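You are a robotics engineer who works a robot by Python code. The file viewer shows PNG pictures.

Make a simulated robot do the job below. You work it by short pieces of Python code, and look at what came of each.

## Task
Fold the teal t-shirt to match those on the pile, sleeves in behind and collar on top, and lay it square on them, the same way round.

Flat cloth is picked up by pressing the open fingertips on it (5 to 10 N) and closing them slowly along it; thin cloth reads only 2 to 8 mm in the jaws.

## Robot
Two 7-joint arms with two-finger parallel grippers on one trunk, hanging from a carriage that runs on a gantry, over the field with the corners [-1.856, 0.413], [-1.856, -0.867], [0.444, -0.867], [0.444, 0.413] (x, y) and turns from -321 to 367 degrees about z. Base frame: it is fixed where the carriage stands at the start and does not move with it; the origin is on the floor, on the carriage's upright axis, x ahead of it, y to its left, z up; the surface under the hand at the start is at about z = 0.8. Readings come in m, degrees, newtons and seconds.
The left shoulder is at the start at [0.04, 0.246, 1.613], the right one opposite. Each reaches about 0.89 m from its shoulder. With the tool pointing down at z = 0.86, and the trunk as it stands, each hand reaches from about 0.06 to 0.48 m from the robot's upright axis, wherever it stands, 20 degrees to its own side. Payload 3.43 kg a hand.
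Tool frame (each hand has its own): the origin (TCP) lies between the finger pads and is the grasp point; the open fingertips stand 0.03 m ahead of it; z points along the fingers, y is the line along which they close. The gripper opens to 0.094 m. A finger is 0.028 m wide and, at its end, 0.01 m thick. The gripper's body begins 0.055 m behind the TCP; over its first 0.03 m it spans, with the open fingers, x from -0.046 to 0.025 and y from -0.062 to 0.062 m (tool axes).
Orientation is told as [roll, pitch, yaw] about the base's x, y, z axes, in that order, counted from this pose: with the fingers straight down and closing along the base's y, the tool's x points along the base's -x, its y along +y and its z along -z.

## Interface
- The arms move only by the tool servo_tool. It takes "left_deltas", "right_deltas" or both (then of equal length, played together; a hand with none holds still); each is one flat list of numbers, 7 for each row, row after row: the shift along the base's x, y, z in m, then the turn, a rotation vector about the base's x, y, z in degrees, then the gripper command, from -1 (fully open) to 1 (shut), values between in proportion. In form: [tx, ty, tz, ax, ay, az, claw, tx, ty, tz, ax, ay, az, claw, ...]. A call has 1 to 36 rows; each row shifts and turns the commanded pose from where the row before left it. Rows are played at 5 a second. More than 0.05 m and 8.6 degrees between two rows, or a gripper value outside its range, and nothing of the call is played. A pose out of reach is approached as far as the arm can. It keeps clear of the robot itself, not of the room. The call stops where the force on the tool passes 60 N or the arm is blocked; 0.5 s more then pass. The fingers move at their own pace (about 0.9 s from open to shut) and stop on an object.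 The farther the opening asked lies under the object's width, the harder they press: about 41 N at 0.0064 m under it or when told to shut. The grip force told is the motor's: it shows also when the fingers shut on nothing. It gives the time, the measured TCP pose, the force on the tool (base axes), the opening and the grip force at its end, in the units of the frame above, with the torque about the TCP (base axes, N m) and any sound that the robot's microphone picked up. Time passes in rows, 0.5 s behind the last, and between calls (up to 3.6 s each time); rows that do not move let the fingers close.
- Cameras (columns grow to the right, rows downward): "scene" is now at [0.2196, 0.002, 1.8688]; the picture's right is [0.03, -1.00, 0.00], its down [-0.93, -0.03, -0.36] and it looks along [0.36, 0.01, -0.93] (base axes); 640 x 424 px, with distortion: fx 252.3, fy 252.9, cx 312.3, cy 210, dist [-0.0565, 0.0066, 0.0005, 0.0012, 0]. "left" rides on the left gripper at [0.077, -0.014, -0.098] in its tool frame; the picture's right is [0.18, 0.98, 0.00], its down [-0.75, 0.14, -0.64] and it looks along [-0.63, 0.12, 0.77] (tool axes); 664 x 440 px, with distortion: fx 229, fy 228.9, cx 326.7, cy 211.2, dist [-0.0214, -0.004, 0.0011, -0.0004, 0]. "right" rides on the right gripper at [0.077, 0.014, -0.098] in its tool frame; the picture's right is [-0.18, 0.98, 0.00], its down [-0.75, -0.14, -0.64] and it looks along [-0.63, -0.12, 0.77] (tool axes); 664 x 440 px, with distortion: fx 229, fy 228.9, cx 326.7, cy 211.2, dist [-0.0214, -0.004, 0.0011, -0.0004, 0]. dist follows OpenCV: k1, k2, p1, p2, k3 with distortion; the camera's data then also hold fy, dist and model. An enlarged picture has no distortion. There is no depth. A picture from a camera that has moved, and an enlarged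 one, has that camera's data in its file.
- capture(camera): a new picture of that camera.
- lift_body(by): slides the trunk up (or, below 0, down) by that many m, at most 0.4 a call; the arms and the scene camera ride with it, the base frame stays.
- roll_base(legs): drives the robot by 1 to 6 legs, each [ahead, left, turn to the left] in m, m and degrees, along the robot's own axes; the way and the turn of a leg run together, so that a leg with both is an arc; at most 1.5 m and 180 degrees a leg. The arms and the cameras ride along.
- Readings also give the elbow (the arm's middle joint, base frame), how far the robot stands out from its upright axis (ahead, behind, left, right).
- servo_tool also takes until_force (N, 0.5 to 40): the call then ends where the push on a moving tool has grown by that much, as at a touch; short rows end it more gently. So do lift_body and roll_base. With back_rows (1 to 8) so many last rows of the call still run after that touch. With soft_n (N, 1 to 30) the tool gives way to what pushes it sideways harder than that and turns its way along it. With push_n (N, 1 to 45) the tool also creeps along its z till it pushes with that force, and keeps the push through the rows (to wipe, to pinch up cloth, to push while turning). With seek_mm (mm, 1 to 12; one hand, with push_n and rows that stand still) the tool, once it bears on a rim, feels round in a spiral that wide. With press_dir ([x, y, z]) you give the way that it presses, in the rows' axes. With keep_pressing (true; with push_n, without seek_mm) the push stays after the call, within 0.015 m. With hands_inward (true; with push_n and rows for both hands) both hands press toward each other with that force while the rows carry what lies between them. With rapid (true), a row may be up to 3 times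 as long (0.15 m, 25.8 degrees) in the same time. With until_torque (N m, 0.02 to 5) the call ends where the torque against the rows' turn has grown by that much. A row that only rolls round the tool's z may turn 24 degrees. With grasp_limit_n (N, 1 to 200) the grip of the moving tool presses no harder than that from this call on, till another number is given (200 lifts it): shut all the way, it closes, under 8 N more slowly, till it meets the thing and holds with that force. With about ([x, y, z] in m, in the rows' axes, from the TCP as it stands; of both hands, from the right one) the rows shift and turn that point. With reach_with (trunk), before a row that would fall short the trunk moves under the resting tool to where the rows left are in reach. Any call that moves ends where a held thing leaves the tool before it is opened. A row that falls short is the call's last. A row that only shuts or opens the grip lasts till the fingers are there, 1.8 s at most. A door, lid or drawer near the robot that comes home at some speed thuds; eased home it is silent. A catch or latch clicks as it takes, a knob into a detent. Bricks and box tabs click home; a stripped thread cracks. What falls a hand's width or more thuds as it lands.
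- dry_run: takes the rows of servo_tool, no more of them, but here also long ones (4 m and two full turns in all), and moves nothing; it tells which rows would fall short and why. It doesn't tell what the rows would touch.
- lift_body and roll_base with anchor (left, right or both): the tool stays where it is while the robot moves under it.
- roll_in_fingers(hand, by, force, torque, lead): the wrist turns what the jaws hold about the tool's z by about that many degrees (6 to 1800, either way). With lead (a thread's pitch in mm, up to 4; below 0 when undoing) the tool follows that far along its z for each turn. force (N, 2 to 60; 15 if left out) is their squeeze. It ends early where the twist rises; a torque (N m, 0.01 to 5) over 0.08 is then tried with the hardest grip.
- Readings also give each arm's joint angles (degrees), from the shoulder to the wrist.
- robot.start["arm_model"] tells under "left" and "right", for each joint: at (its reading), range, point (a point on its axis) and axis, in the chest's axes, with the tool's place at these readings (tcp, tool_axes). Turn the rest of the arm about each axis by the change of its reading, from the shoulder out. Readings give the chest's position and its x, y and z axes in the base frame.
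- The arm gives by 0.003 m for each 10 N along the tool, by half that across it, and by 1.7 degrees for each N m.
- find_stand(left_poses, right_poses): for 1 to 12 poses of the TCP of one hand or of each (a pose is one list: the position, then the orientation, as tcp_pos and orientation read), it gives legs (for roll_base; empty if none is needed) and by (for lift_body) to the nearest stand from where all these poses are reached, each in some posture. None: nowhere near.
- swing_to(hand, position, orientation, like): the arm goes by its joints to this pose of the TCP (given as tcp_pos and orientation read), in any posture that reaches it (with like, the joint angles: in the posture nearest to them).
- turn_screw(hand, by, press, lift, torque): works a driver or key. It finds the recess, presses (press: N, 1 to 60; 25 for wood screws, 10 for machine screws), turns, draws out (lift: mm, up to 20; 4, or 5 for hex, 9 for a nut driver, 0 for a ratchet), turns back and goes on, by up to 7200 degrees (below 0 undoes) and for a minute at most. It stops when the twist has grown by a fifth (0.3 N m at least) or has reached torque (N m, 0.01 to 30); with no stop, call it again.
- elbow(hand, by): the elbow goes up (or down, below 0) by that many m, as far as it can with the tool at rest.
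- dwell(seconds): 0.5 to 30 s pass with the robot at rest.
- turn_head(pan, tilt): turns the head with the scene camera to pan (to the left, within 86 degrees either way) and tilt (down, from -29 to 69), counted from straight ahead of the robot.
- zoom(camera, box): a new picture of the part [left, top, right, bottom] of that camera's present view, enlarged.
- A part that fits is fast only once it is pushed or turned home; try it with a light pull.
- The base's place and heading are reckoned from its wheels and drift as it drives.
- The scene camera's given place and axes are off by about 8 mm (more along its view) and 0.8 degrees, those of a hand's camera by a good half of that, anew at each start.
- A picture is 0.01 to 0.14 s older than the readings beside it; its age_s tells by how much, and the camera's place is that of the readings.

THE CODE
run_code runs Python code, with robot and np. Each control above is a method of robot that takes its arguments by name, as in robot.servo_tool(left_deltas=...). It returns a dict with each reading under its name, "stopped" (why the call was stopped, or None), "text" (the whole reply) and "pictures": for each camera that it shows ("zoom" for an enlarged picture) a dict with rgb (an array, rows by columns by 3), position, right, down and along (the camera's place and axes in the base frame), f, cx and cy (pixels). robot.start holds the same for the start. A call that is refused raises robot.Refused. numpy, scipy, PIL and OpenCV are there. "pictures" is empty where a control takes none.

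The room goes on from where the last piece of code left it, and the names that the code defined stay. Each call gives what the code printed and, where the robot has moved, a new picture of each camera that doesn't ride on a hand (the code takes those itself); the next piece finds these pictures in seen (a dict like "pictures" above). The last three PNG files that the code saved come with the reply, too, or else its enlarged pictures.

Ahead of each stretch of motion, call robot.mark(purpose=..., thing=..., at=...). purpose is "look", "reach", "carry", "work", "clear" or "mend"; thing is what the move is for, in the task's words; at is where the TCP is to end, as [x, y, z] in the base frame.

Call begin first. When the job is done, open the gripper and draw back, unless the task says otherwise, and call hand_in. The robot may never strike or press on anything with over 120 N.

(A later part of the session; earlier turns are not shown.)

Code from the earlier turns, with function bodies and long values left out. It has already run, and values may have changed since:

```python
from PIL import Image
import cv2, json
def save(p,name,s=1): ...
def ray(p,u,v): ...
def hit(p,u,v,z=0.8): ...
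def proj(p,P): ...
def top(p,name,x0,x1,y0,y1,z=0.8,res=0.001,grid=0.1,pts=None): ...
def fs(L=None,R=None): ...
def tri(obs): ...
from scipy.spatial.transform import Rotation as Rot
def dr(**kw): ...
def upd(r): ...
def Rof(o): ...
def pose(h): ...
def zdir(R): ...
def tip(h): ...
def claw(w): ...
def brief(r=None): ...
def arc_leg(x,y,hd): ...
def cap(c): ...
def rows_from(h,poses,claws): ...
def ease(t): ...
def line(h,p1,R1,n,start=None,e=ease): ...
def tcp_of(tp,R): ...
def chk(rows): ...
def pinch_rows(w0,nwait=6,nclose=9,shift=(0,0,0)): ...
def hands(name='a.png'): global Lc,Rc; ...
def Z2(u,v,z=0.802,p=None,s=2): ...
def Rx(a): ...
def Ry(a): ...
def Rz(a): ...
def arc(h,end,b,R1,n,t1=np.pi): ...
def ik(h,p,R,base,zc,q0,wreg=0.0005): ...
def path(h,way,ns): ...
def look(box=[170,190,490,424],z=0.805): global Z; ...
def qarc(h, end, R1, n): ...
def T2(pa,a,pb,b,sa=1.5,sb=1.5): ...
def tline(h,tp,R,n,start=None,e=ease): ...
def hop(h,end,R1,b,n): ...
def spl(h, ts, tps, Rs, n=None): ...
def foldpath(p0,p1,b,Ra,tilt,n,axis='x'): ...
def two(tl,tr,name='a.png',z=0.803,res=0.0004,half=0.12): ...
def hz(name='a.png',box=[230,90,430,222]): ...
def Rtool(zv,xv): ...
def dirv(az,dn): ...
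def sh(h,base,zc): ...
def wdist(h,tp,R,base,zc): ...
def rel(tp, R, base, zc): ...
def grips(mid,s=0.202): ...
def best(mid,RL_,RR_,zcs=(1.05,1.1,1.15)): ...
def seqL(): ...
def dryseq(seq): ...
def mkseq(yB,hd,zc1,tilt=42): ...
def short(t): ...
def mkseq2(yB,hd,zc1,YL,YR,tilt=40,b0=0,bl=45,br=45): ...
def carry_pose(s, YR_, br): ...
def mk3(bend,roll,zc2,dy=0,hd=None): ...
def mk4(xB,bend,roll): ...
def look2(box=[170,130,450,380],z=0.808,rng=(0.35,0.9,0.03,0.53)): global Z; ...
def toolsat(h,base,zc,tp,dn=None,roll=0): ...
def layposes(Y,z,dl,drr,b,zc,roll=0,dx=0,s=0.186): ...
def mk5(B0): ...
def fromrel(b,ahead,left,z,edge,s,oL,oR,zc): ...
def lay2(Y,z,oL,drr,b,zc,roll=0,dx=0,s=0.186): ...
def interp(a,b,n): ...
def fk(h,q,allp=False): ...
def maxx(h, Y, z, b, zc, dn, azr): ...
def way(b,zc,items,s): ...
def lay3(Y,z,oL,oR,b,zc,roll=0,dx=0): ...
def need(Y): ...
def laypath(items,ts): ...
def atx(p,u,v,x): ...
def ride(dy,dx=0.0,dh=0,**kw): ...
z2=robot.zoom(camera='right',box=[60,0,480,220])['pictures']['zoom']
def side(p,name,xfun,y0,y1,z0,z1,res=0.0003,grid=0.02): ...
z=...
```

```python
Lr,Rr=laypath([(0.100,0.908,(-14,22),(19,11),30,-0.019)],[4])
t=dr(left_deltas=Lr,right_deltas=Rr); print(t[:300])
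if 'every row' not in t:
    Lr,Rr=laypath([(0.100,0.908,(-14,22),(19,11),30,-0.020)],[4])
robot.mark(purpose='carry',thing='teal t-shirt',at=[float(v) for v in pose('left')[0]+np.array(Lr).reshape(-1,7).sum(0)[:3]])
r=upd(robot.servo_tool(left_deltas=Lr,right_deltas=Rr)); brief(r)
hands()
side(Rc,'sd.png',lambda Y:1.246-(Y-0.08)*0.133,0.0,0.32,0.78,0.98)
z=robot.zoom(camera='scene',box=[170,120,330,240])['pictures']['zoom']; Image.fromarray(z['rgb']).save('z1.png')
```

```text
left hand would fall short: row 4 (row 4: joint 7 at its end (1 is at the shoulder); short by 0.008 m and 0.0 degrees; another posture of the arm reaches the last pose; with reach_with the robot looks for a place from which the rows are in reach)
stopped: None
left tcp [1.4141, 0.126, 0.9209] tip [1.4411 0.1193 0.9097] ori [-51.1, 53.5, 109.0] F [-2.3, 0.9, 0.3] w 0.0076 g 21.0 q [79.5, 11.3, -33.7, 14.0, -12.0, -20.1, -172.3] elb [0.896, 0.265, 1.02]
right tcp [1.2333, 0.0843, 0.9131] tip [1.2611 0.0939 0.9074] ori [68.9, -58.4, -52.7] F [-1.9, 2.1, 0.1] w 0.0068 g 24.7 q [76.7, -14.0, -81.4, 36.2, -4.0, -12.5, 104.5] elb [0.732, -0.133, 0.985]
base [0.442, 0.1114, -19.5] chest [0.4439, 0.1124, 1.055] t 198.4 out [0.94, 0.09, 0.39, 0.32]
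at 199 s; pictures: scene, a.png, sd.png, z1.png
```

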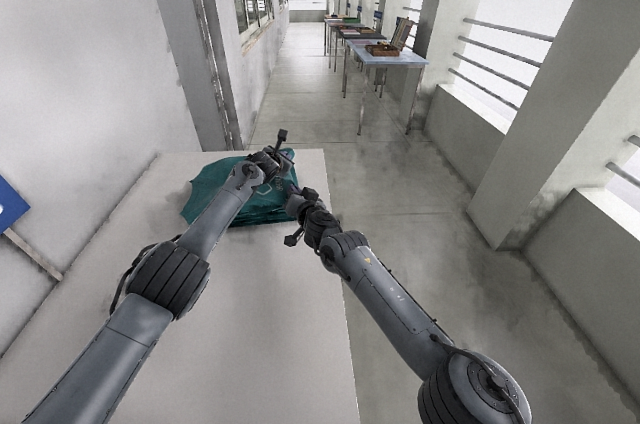

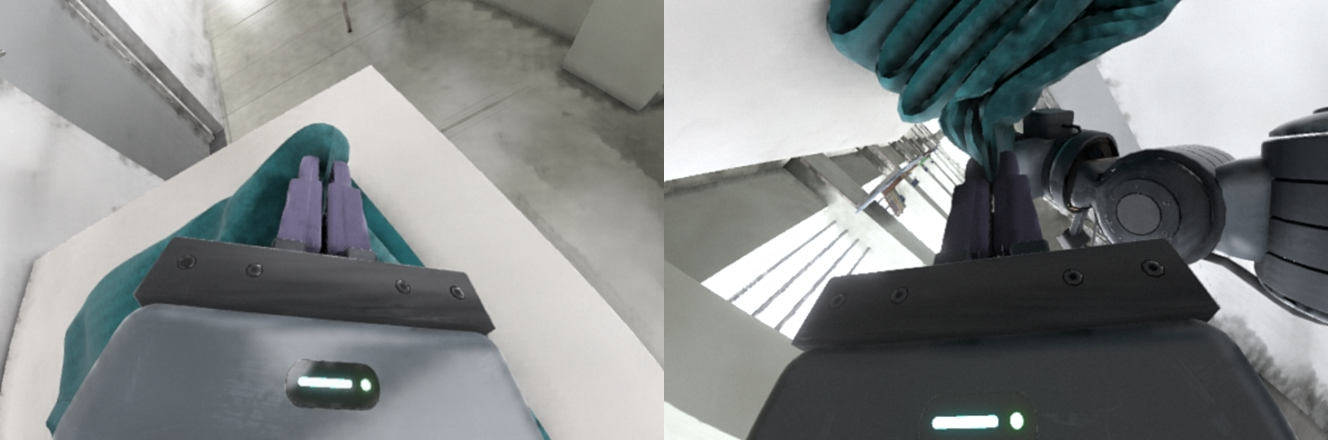

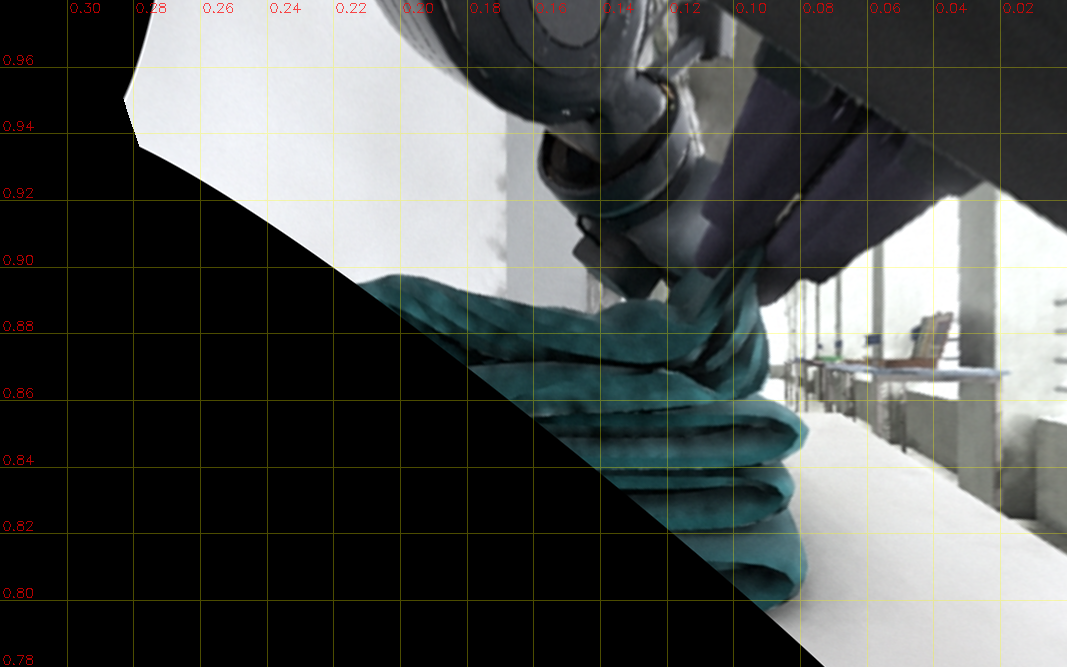

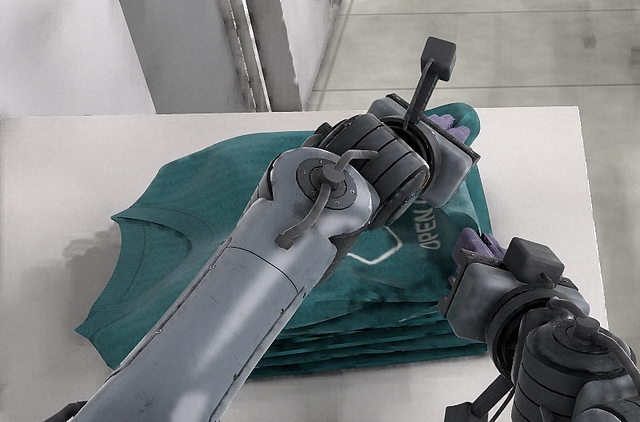

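```python
zl=robot.zoom(camera='left',box=[20,100,420,440])['pictures']['zoom']; Image.fromarray(zl['rgb']).save('z2.png')
zs=robot.zoom(camera='scene',box=[170,130,320,240])['pictures']['zoom']
pile=[(1.205,0.387),(1.47,0.423),(1.257,0.425),(1.398,0.442),(1.246,0.08),(1.51,0.112)]
top(zs,'t1.png',1.1,1.62,-0.02,0.52,z=0.872,res=0.0006,grid=0.05,pts=pile)
top(Lc,'t2.png',1.25,1.62,-0.02,0.52,z=0.868,res=0.0006,grid=0.05,pts=pile)
```

```text
at 199 s; pictures: z2.png, t1.png, t2.png
```

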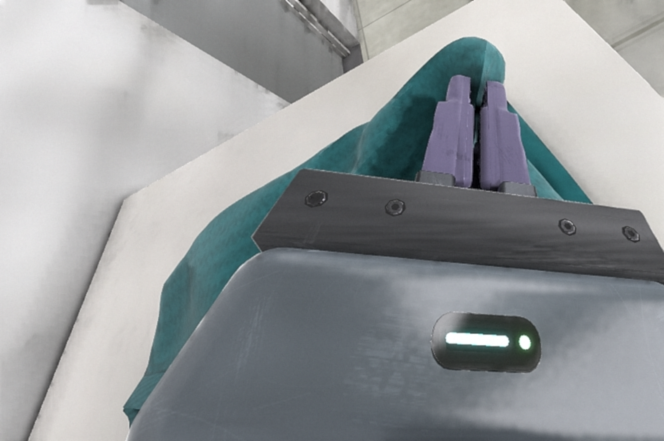

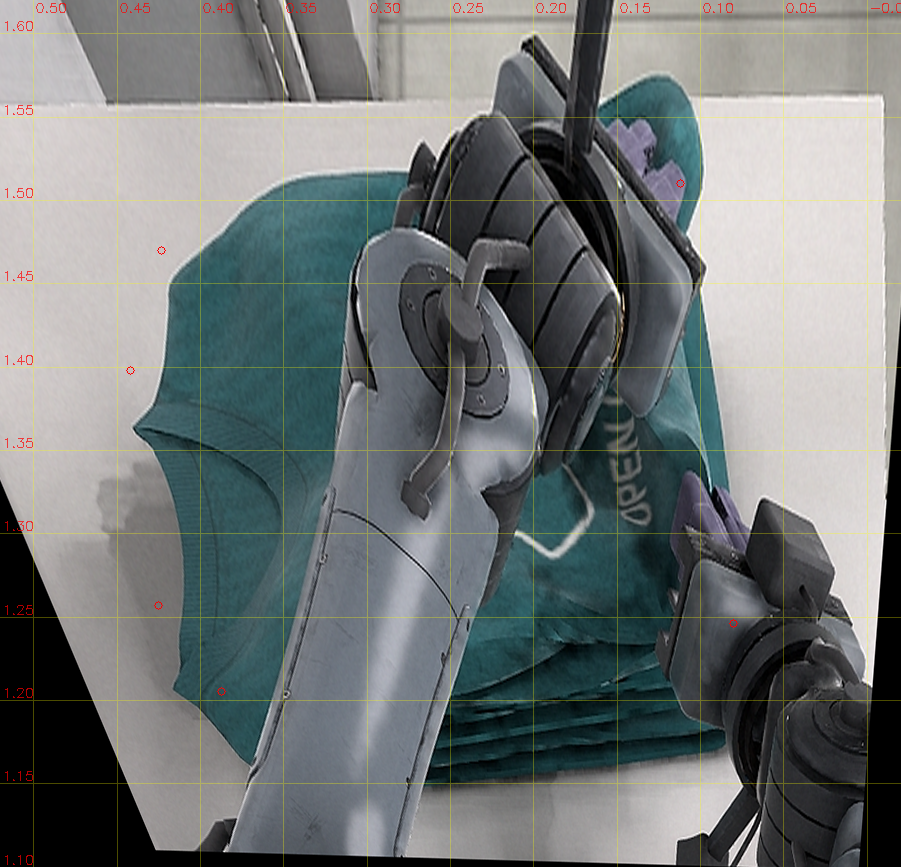

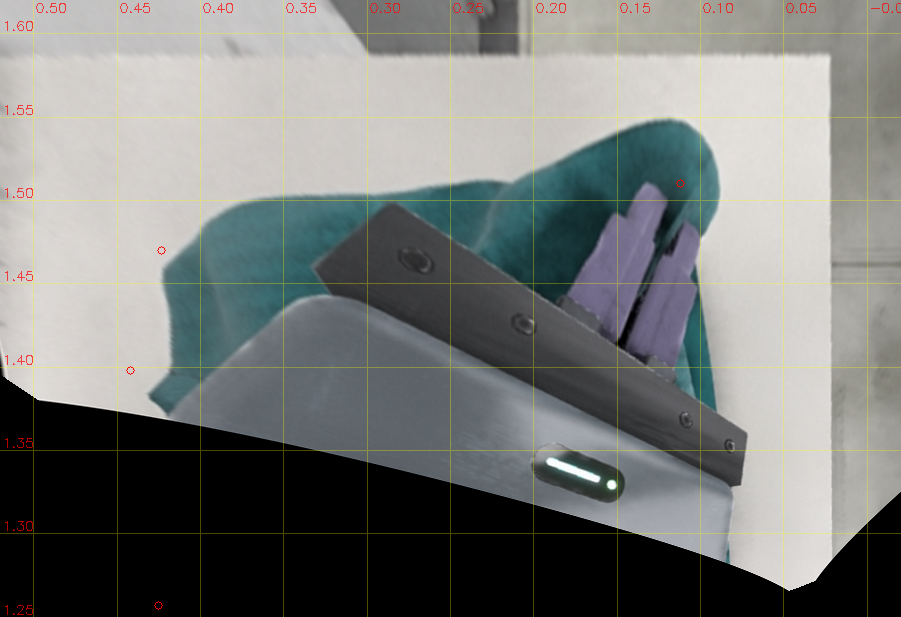

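```python
def seq(h):
    t0=tip(h); R=pose(h)[1]
    P=[];C=[]
    for d,c in [((-0.001,-0.004,0.0),1),((-0.003,-0.010,-0.001),1),((-0.004,-0.014,-0.002),1),
                ((-0.004,-0.014,-0.002),claw(0.034)),
                ((-0.006,-0.020,0.001),claw(0.034)),((-0.009,-0.031,0.007),claw(0.034)),((-0.014,-0.044,0.018),claw(0.034)),
                ((-0.024,-0.056,0.036),claw(0.034)),((-0.040,-0.066,0.060),claw(0.05)),((-0.062,-0.073,0.086),-0.5),((-0.085,-0.077,0.106),-1),((-0.098,-0.079,0.116),-1)]:
        P.append((tcp_of(t0+np.array(d),R),R)); C.append(c)
    return rows_from(h,P,C),P
Lr,PL=seq('left'); Rr,PR=seq('right')
print(dr(left_deltas=Lr,right_deltas=Rr)[:900])
```

```text
left hand would fall short: row 1 (row 1: joint 7 at its end (1 is at the shoulder); short by 0.005 m and 0.0 degrees; another posture of the arm reaches the last pose; with reach_with the robot looks for a place from which the rows are in reach)
at 199 s; pictures: scene
```

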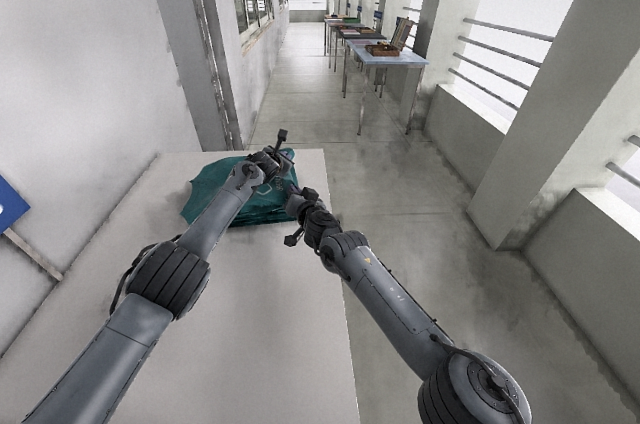

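```python
def seq(h,x0=-0.003):
    t0=tip(h); R=pose(h)[1]; zz=zdir(R)
    P=[];C=[]
    for d,c,un in [((-0.001,-0.004,0.0),1,0),((-0.002,-0.010,-0.001),1,0),((-0.003,-0.014,-0.002),1,0),
                ((-0.003,-0.014,-0.002),claw(0.034),0),
                ((-0.005,-0.020,0.001),claw(0.034),0),((-0.009,-0.031,0.007),claw(0.034),0),((-0.014,-0.044,0.018),claw(0.034),0),
                ((-0.024,-0.056,0.036),claw(0.034),1),((-0.040,-0.066,0.060),claw(0.05),4),((-0.062,-0.073,0.086),-0.5,8),((-0.085,-0.077,0.106),-1,12),((-0.098,-0.079,0.116),-1,14)]:
        Q=Rot.from_rotvec(-np.radians(un)*zz)*R
        P.append((tcp_of(t0+np.array(d)+[x0,0,0],Q),Q)); C.append(c)
    return rows_from(h,P,C),P
for x0 in (-0.002,-0.003,-0.004,-0.005):
    Lr,PL=seq('left',x0); Rr,PR=seq('right',x0*0.5)
    t=dr(left_deltas=Lr,right_deltas=Rr); print(x0,t[:200])
    if 'every row' in t: break
print(PL[-1][1].as_matrix().round(2))
```

```text
-0.002 every row is in reach
[[-0.28 -0.33 -0.9 ]
 [ 0.35 -0.91  0.22]
 [-0.89 -0.25  0.37]]
at 199 s; pictures: scene
```

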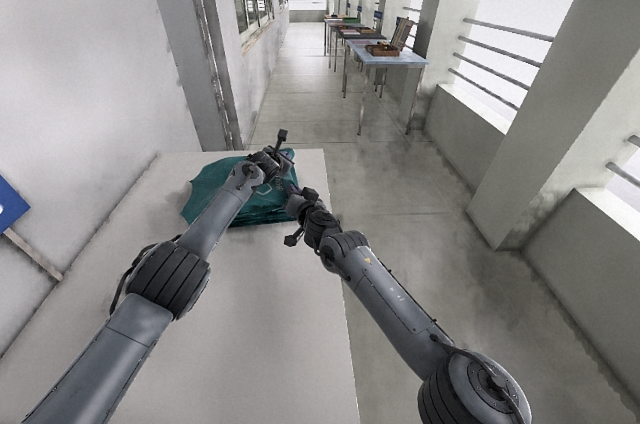

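```python
robot.mark(purpose='clear',thing='teal t-shirt',at=[float(v) for v in PL[-1][0]])
r=upd(robot.servo_tool(left_deltas=Lr,right_deltas=Rr)); brief(r)
hands()
z=robot.zoom(camera='scene',box=[170,120,330,240])['pictures']['zoom']; Image.fromarray(z['rgb']).save('z1.png')
```

```text
stopped: None
left tcp [1.3154, 0.0465, 1.0359] tip [1.3424 0.0398 1.0247] ori [-34.5, 63.1, 128.4] F [-0.4, 1.3, 0.6] w 0.0934 g 0.0 q [81.7, 24.4, -55.9, 59.0, -32.5, -46.1, -115.3] elb [0.903, 0.334, 1.027]
right tcp [1.1335, 0.0048, 1.0301] tip [1.1614 0.0144 1.0245] ori [56.0, -70.6, -38.5] F [-5.0, 1.5, -1.3] w 0.094 g 0.1 q [84.9, 14.9, -78.0, 83.0, -18.8, -30.0, 105.3] elb [0.695, -0.299, 1.032]
base [0.442, 0.1114, -19.5] chest [0.4439, 0.1127, 1.0553] t 202.4 out [0.88, 0.09, 0.44, 0.38]
at 202 s; pictures: scene, a.png, z1.png
```

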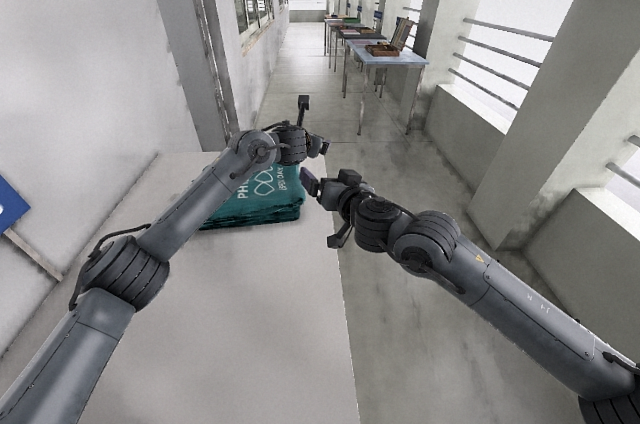

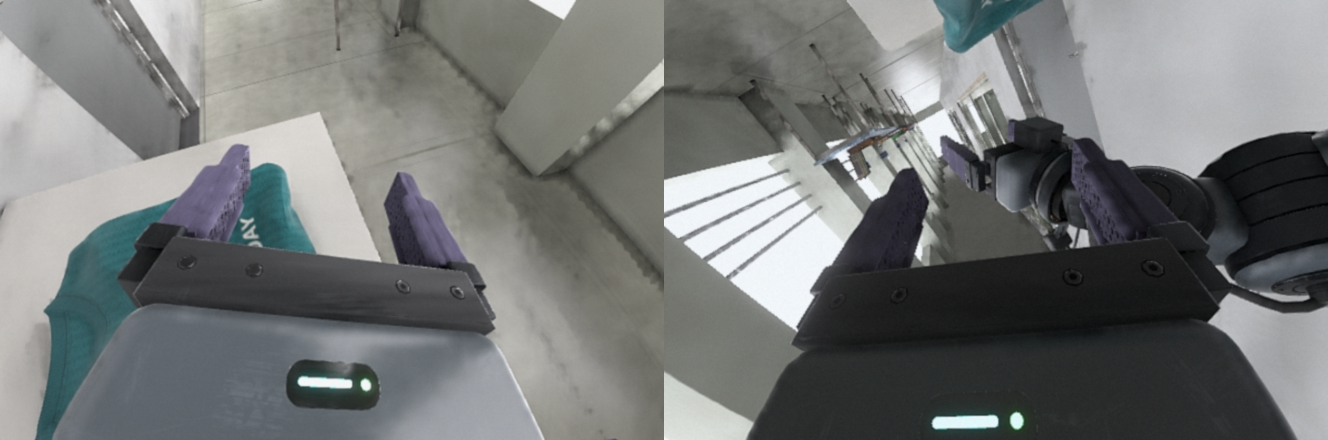

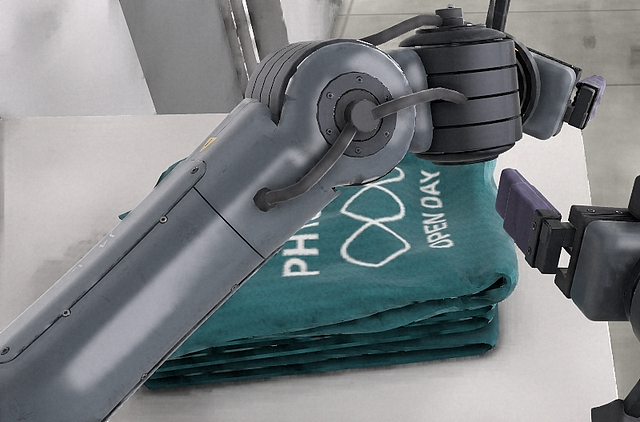

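```python
robot.mark(purpose='clear',thing='teal t-shirt',at=[float(v) for v in pose('left')[0]+[0,0,0.4]])
r=upd(robot.lift_body(by=0.4)); brief(r)
p=cap('scene'); uv=proj(p,np.array([1.36,0.26,0.87])); print(uv)
u,v=[int(a) for a in np.ravel(uv)]
zs=robot.zoom(camera='scene',box=[u-70,v-46,u+70,v+46])['pictures']['zoom']; save(zs,'z1.png',2)
hands()
top(zs,'t1.png',1.1,1.62,-0.02,0.52,z=0.875,res=0.0006,grid=0.05,pts=pile)
```

```text
stopped: None
left tcp [1.3158, 0.0466, 1.4353] tip [1.3428 0.0398 1.4241] ori [-34.5, 63.1, 128.3] F [0.0, 2.0, 0.8] w 0.0934 g 0.1 q [81.7, 24.4, -55.9, 58.9, -32.5, -46.0, -115.4] elb [0.903, 0.334, 1.426]
right tcp [1.1339, 0.005, 1.4286] tip [1.1618 0.0146 1.423 ] ori [56.0, -70.6, -38.5] F [-3.8, 1.0, -0.8] w 0.094 g 0.0 q [85.2, 14.9, -78.6, 82.9, -18.5, -29.9, 105.6] elb [0.695, -0.299, 1.433]
base [0.442, 0.1114, -19.5] chest [0.4438, 0.1127, 1.4549] t 208.3 out [0.88, 0.09, 0.44, 0.38]
[260.64284457 257.13312258]
at 208 s; pictures: scene, z1.png, a.png, t1.png
```

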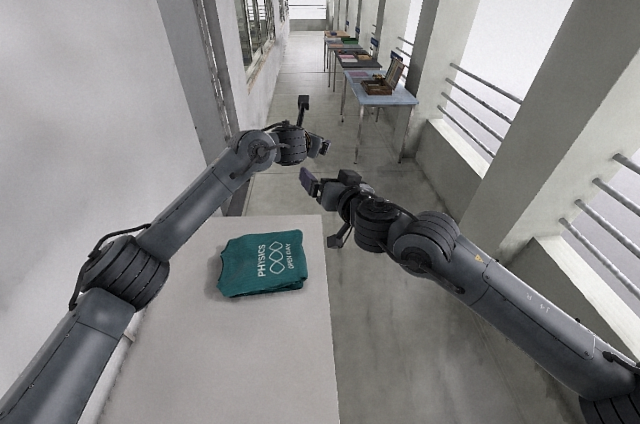

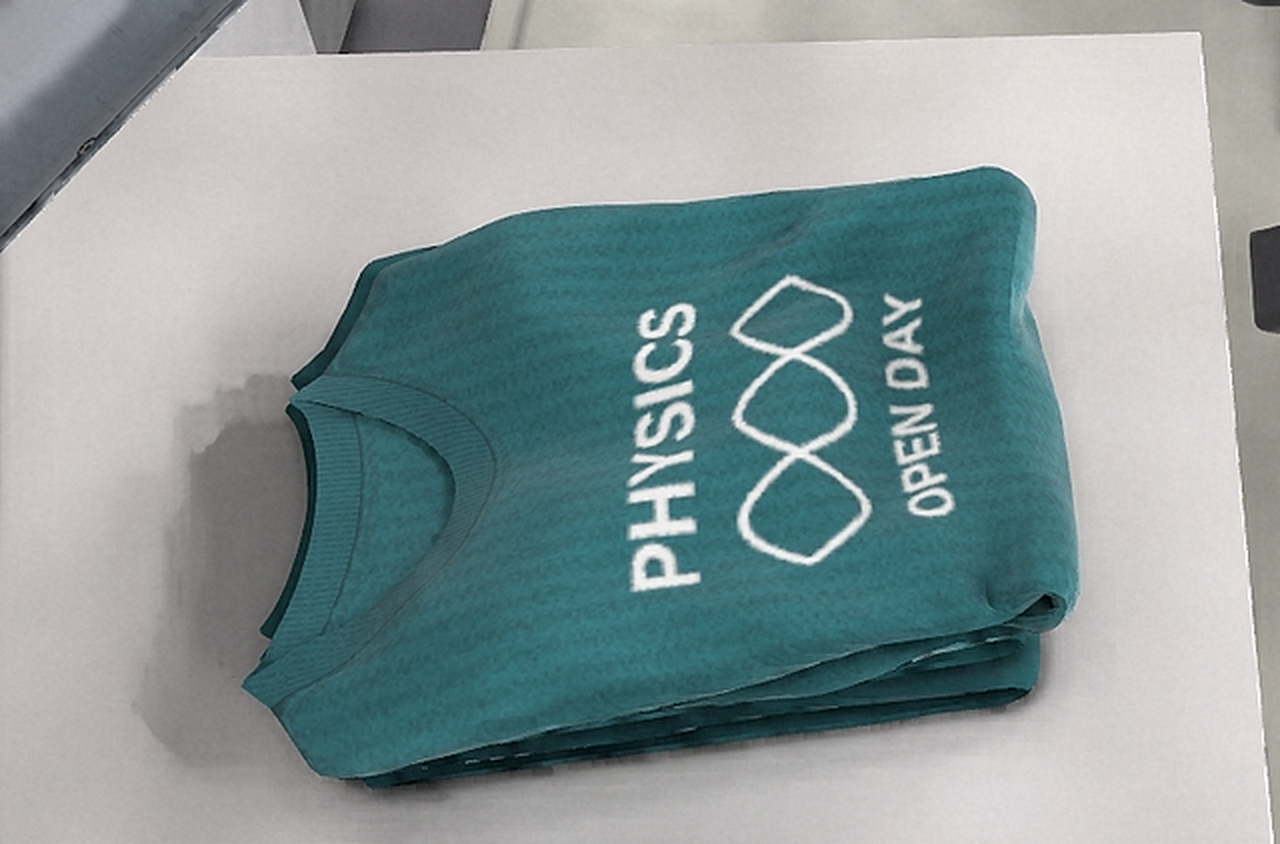

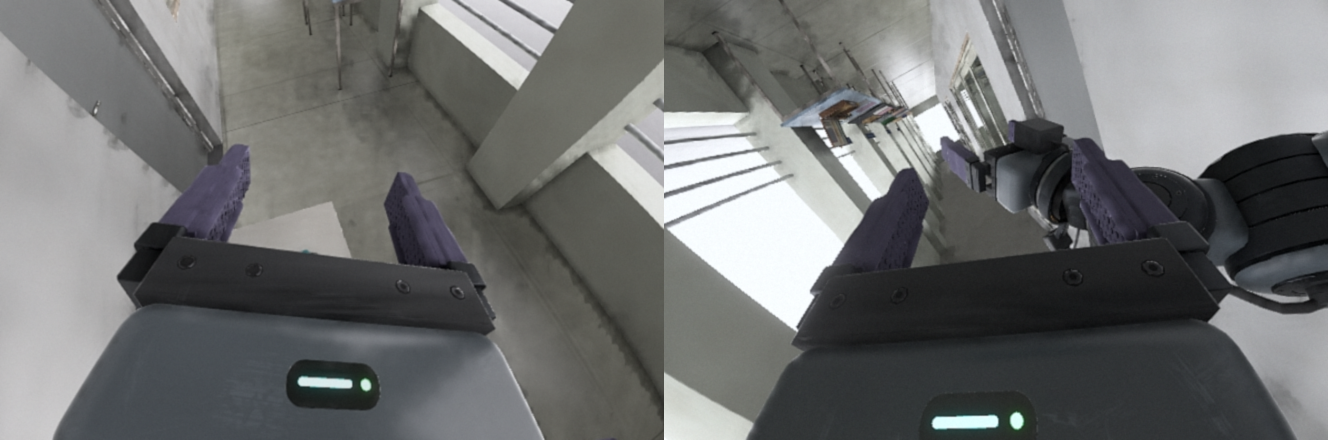

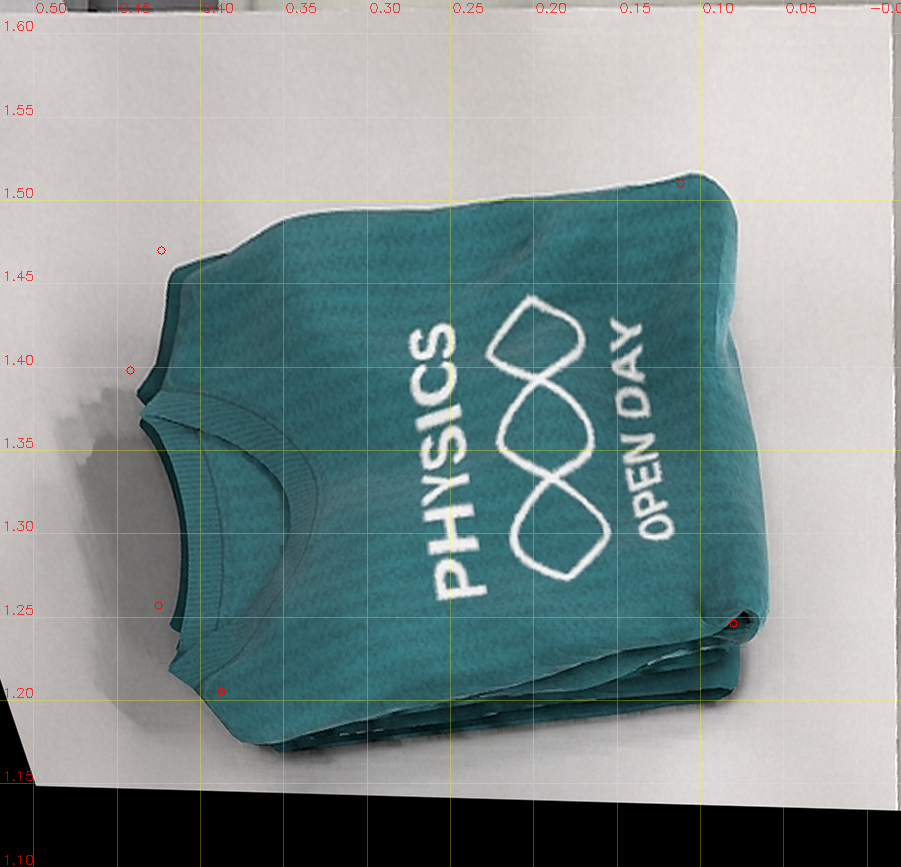

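```python
# plane sweep between the low and the high scene view
hs=np.arange(0.85,0.92,0.002); cs=[]
def g(p_,h):
    im=top(p_,None,1.15,1.56,0.02,0.48,z=h,res=0.001,grid=0).astype(np.float32).mean(2)
    return im-cv2.GaussianBlur(im,(0,0),6)
for h in hs:
    a=g(z,h); b=g(zs,h); k=lambda m:cv2.GaussianBlur(m,(0,0),10)
    cs.append(k(a*b)/np.sqrt(k(a*a)*k(b*b)+1e-3))
cs=np.array(cs); H=hs[cs.argmax(0)]; S=cs.max(0)
for x in (1.38,1.35,1.32,1.29,1.26,1.23):
    print(x,[(y,round(float(H[int((1.56-x)*1000),int((0.48-y)*1000)]),3),round(float(S[int((1.56-x)*1000),int((0.48-y)*1000)]),2)) for y in (0.25,0.21,0.17,0.13,0.08)])
u,v=[int(a) for a in np.ravel(proj(p,np.array([1.22,0.25,0.85])))]
zz=robot.zoom(camera='scene',box=[u-53,v-35,u+53,v+35])['pictures']['zoom']; save(zz,'z1.png',2)
save(z,'z2.png',2)
```

```text
1.38 [(0.25, 0.85, 0.17), (0.21, 0.894, 0.3), (0.17, 0.89, 0.69), (0.13, 0.87, 0.86), (0.08, 0.864, 0.16)]
1.35 [(0.25, 0.866, 0.22), (0.21, 0.892, 0.89), (0.17, 0.884, 0.74), (0.13, 0.872, 0.72), (0.08, 0.884, 0.14)]
1.32 [(0.25, 0.89, 0.55), (0.21, 0.892, 0.93), (0.17, 0.886, 0.65), (0.13, 0.878, 0.34), (0.08, 0.85, 0.36)]
1.29 [(0.25, 0.89, 0.78), (0.21, 0.89, 0.82), (0.17, 0.886, 0.66), (0.13, 0.886, 0.4), (0.08, 0.87, 0.39)]
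1.26 [(0.25, 0.886, 0.83), (0.21, 0.884, 0.81), (0.17, 0.886, 0.83), (0.13, 0.888, 0.59), (0.08, 0.886, 0.52)]
1.23 [(0.25, 0.888, 0.76), (0.21, 0.868, 0.45), (0.17, 0.872, 0.56), (0.13, 0.876, 0.33), (0.08, 0.882, 0.39)]
at 208 s; pictures: z1.png, z2.png
```

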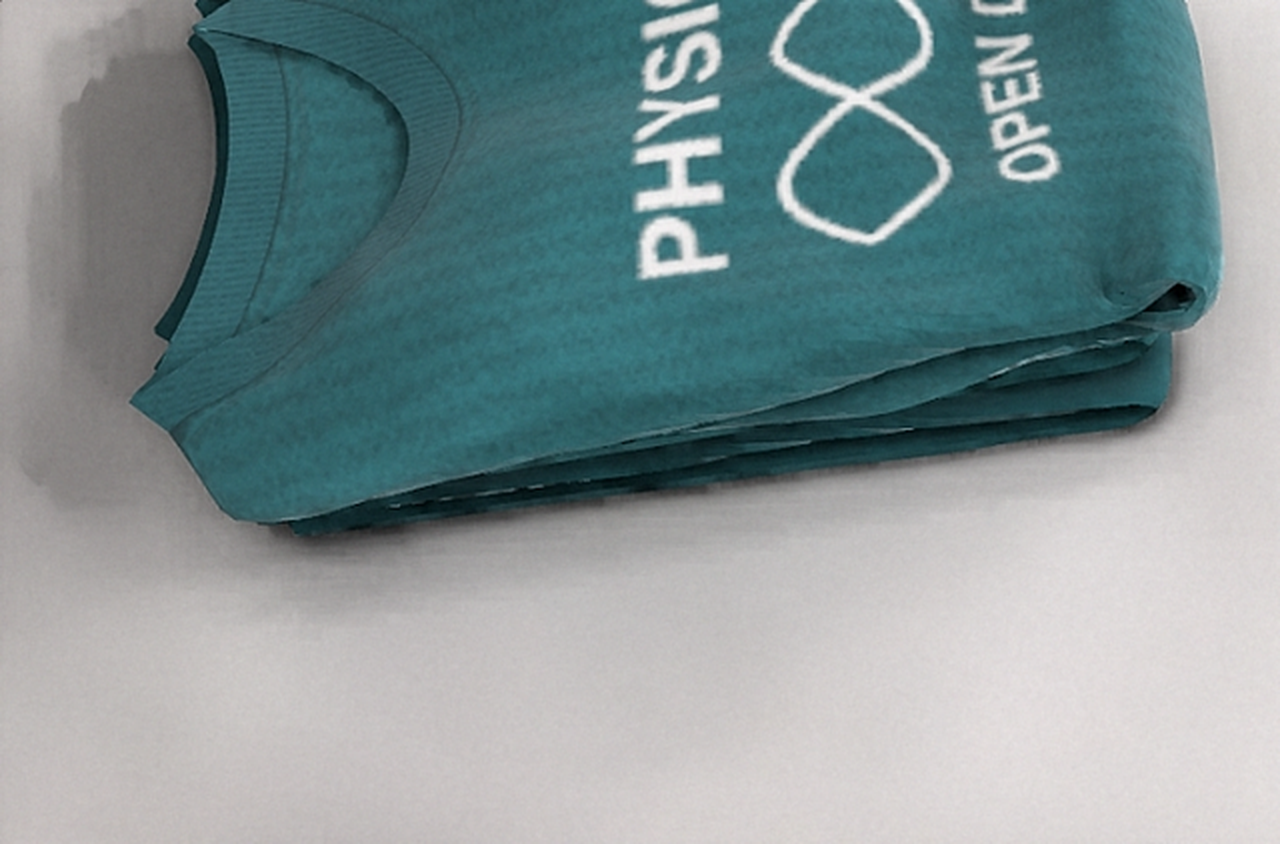

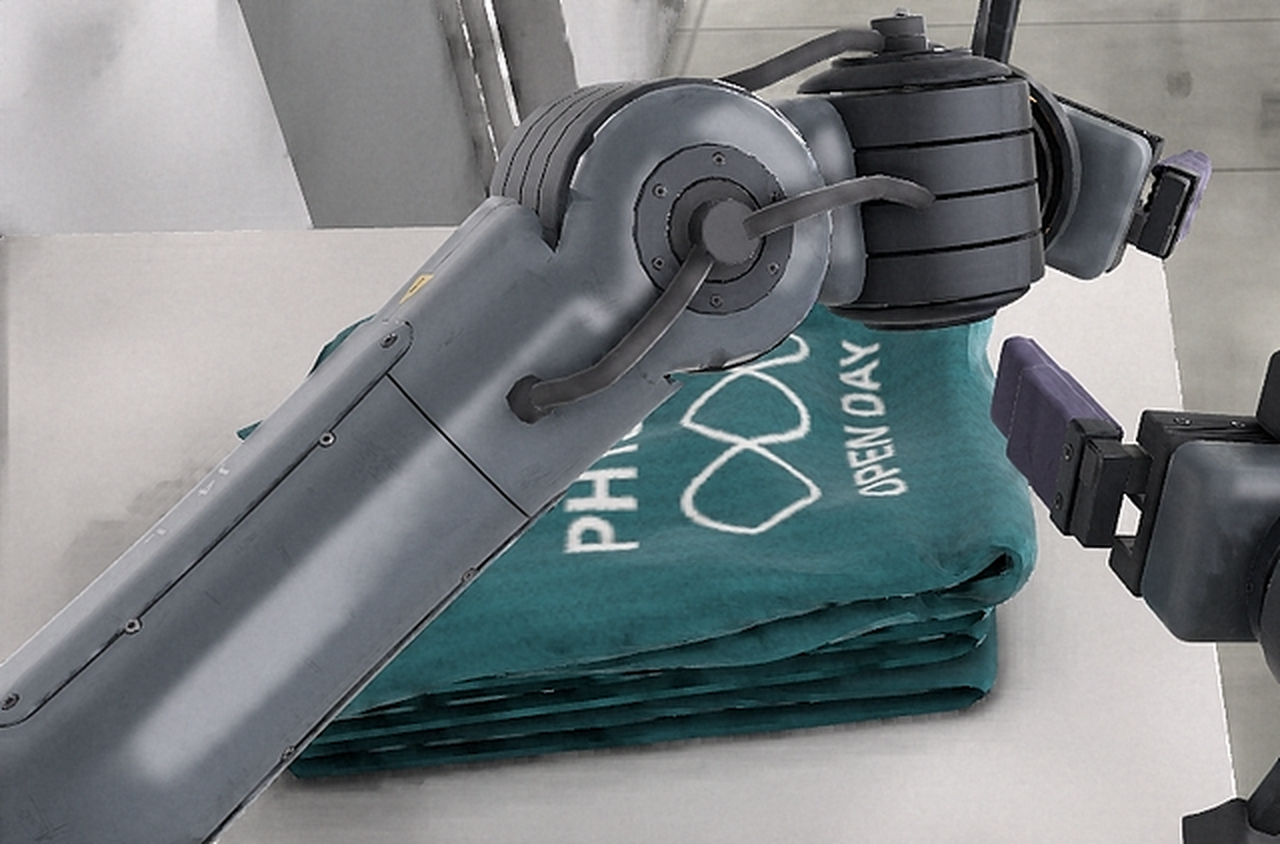

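Request:
hand_in()

```text
Handed in.
```

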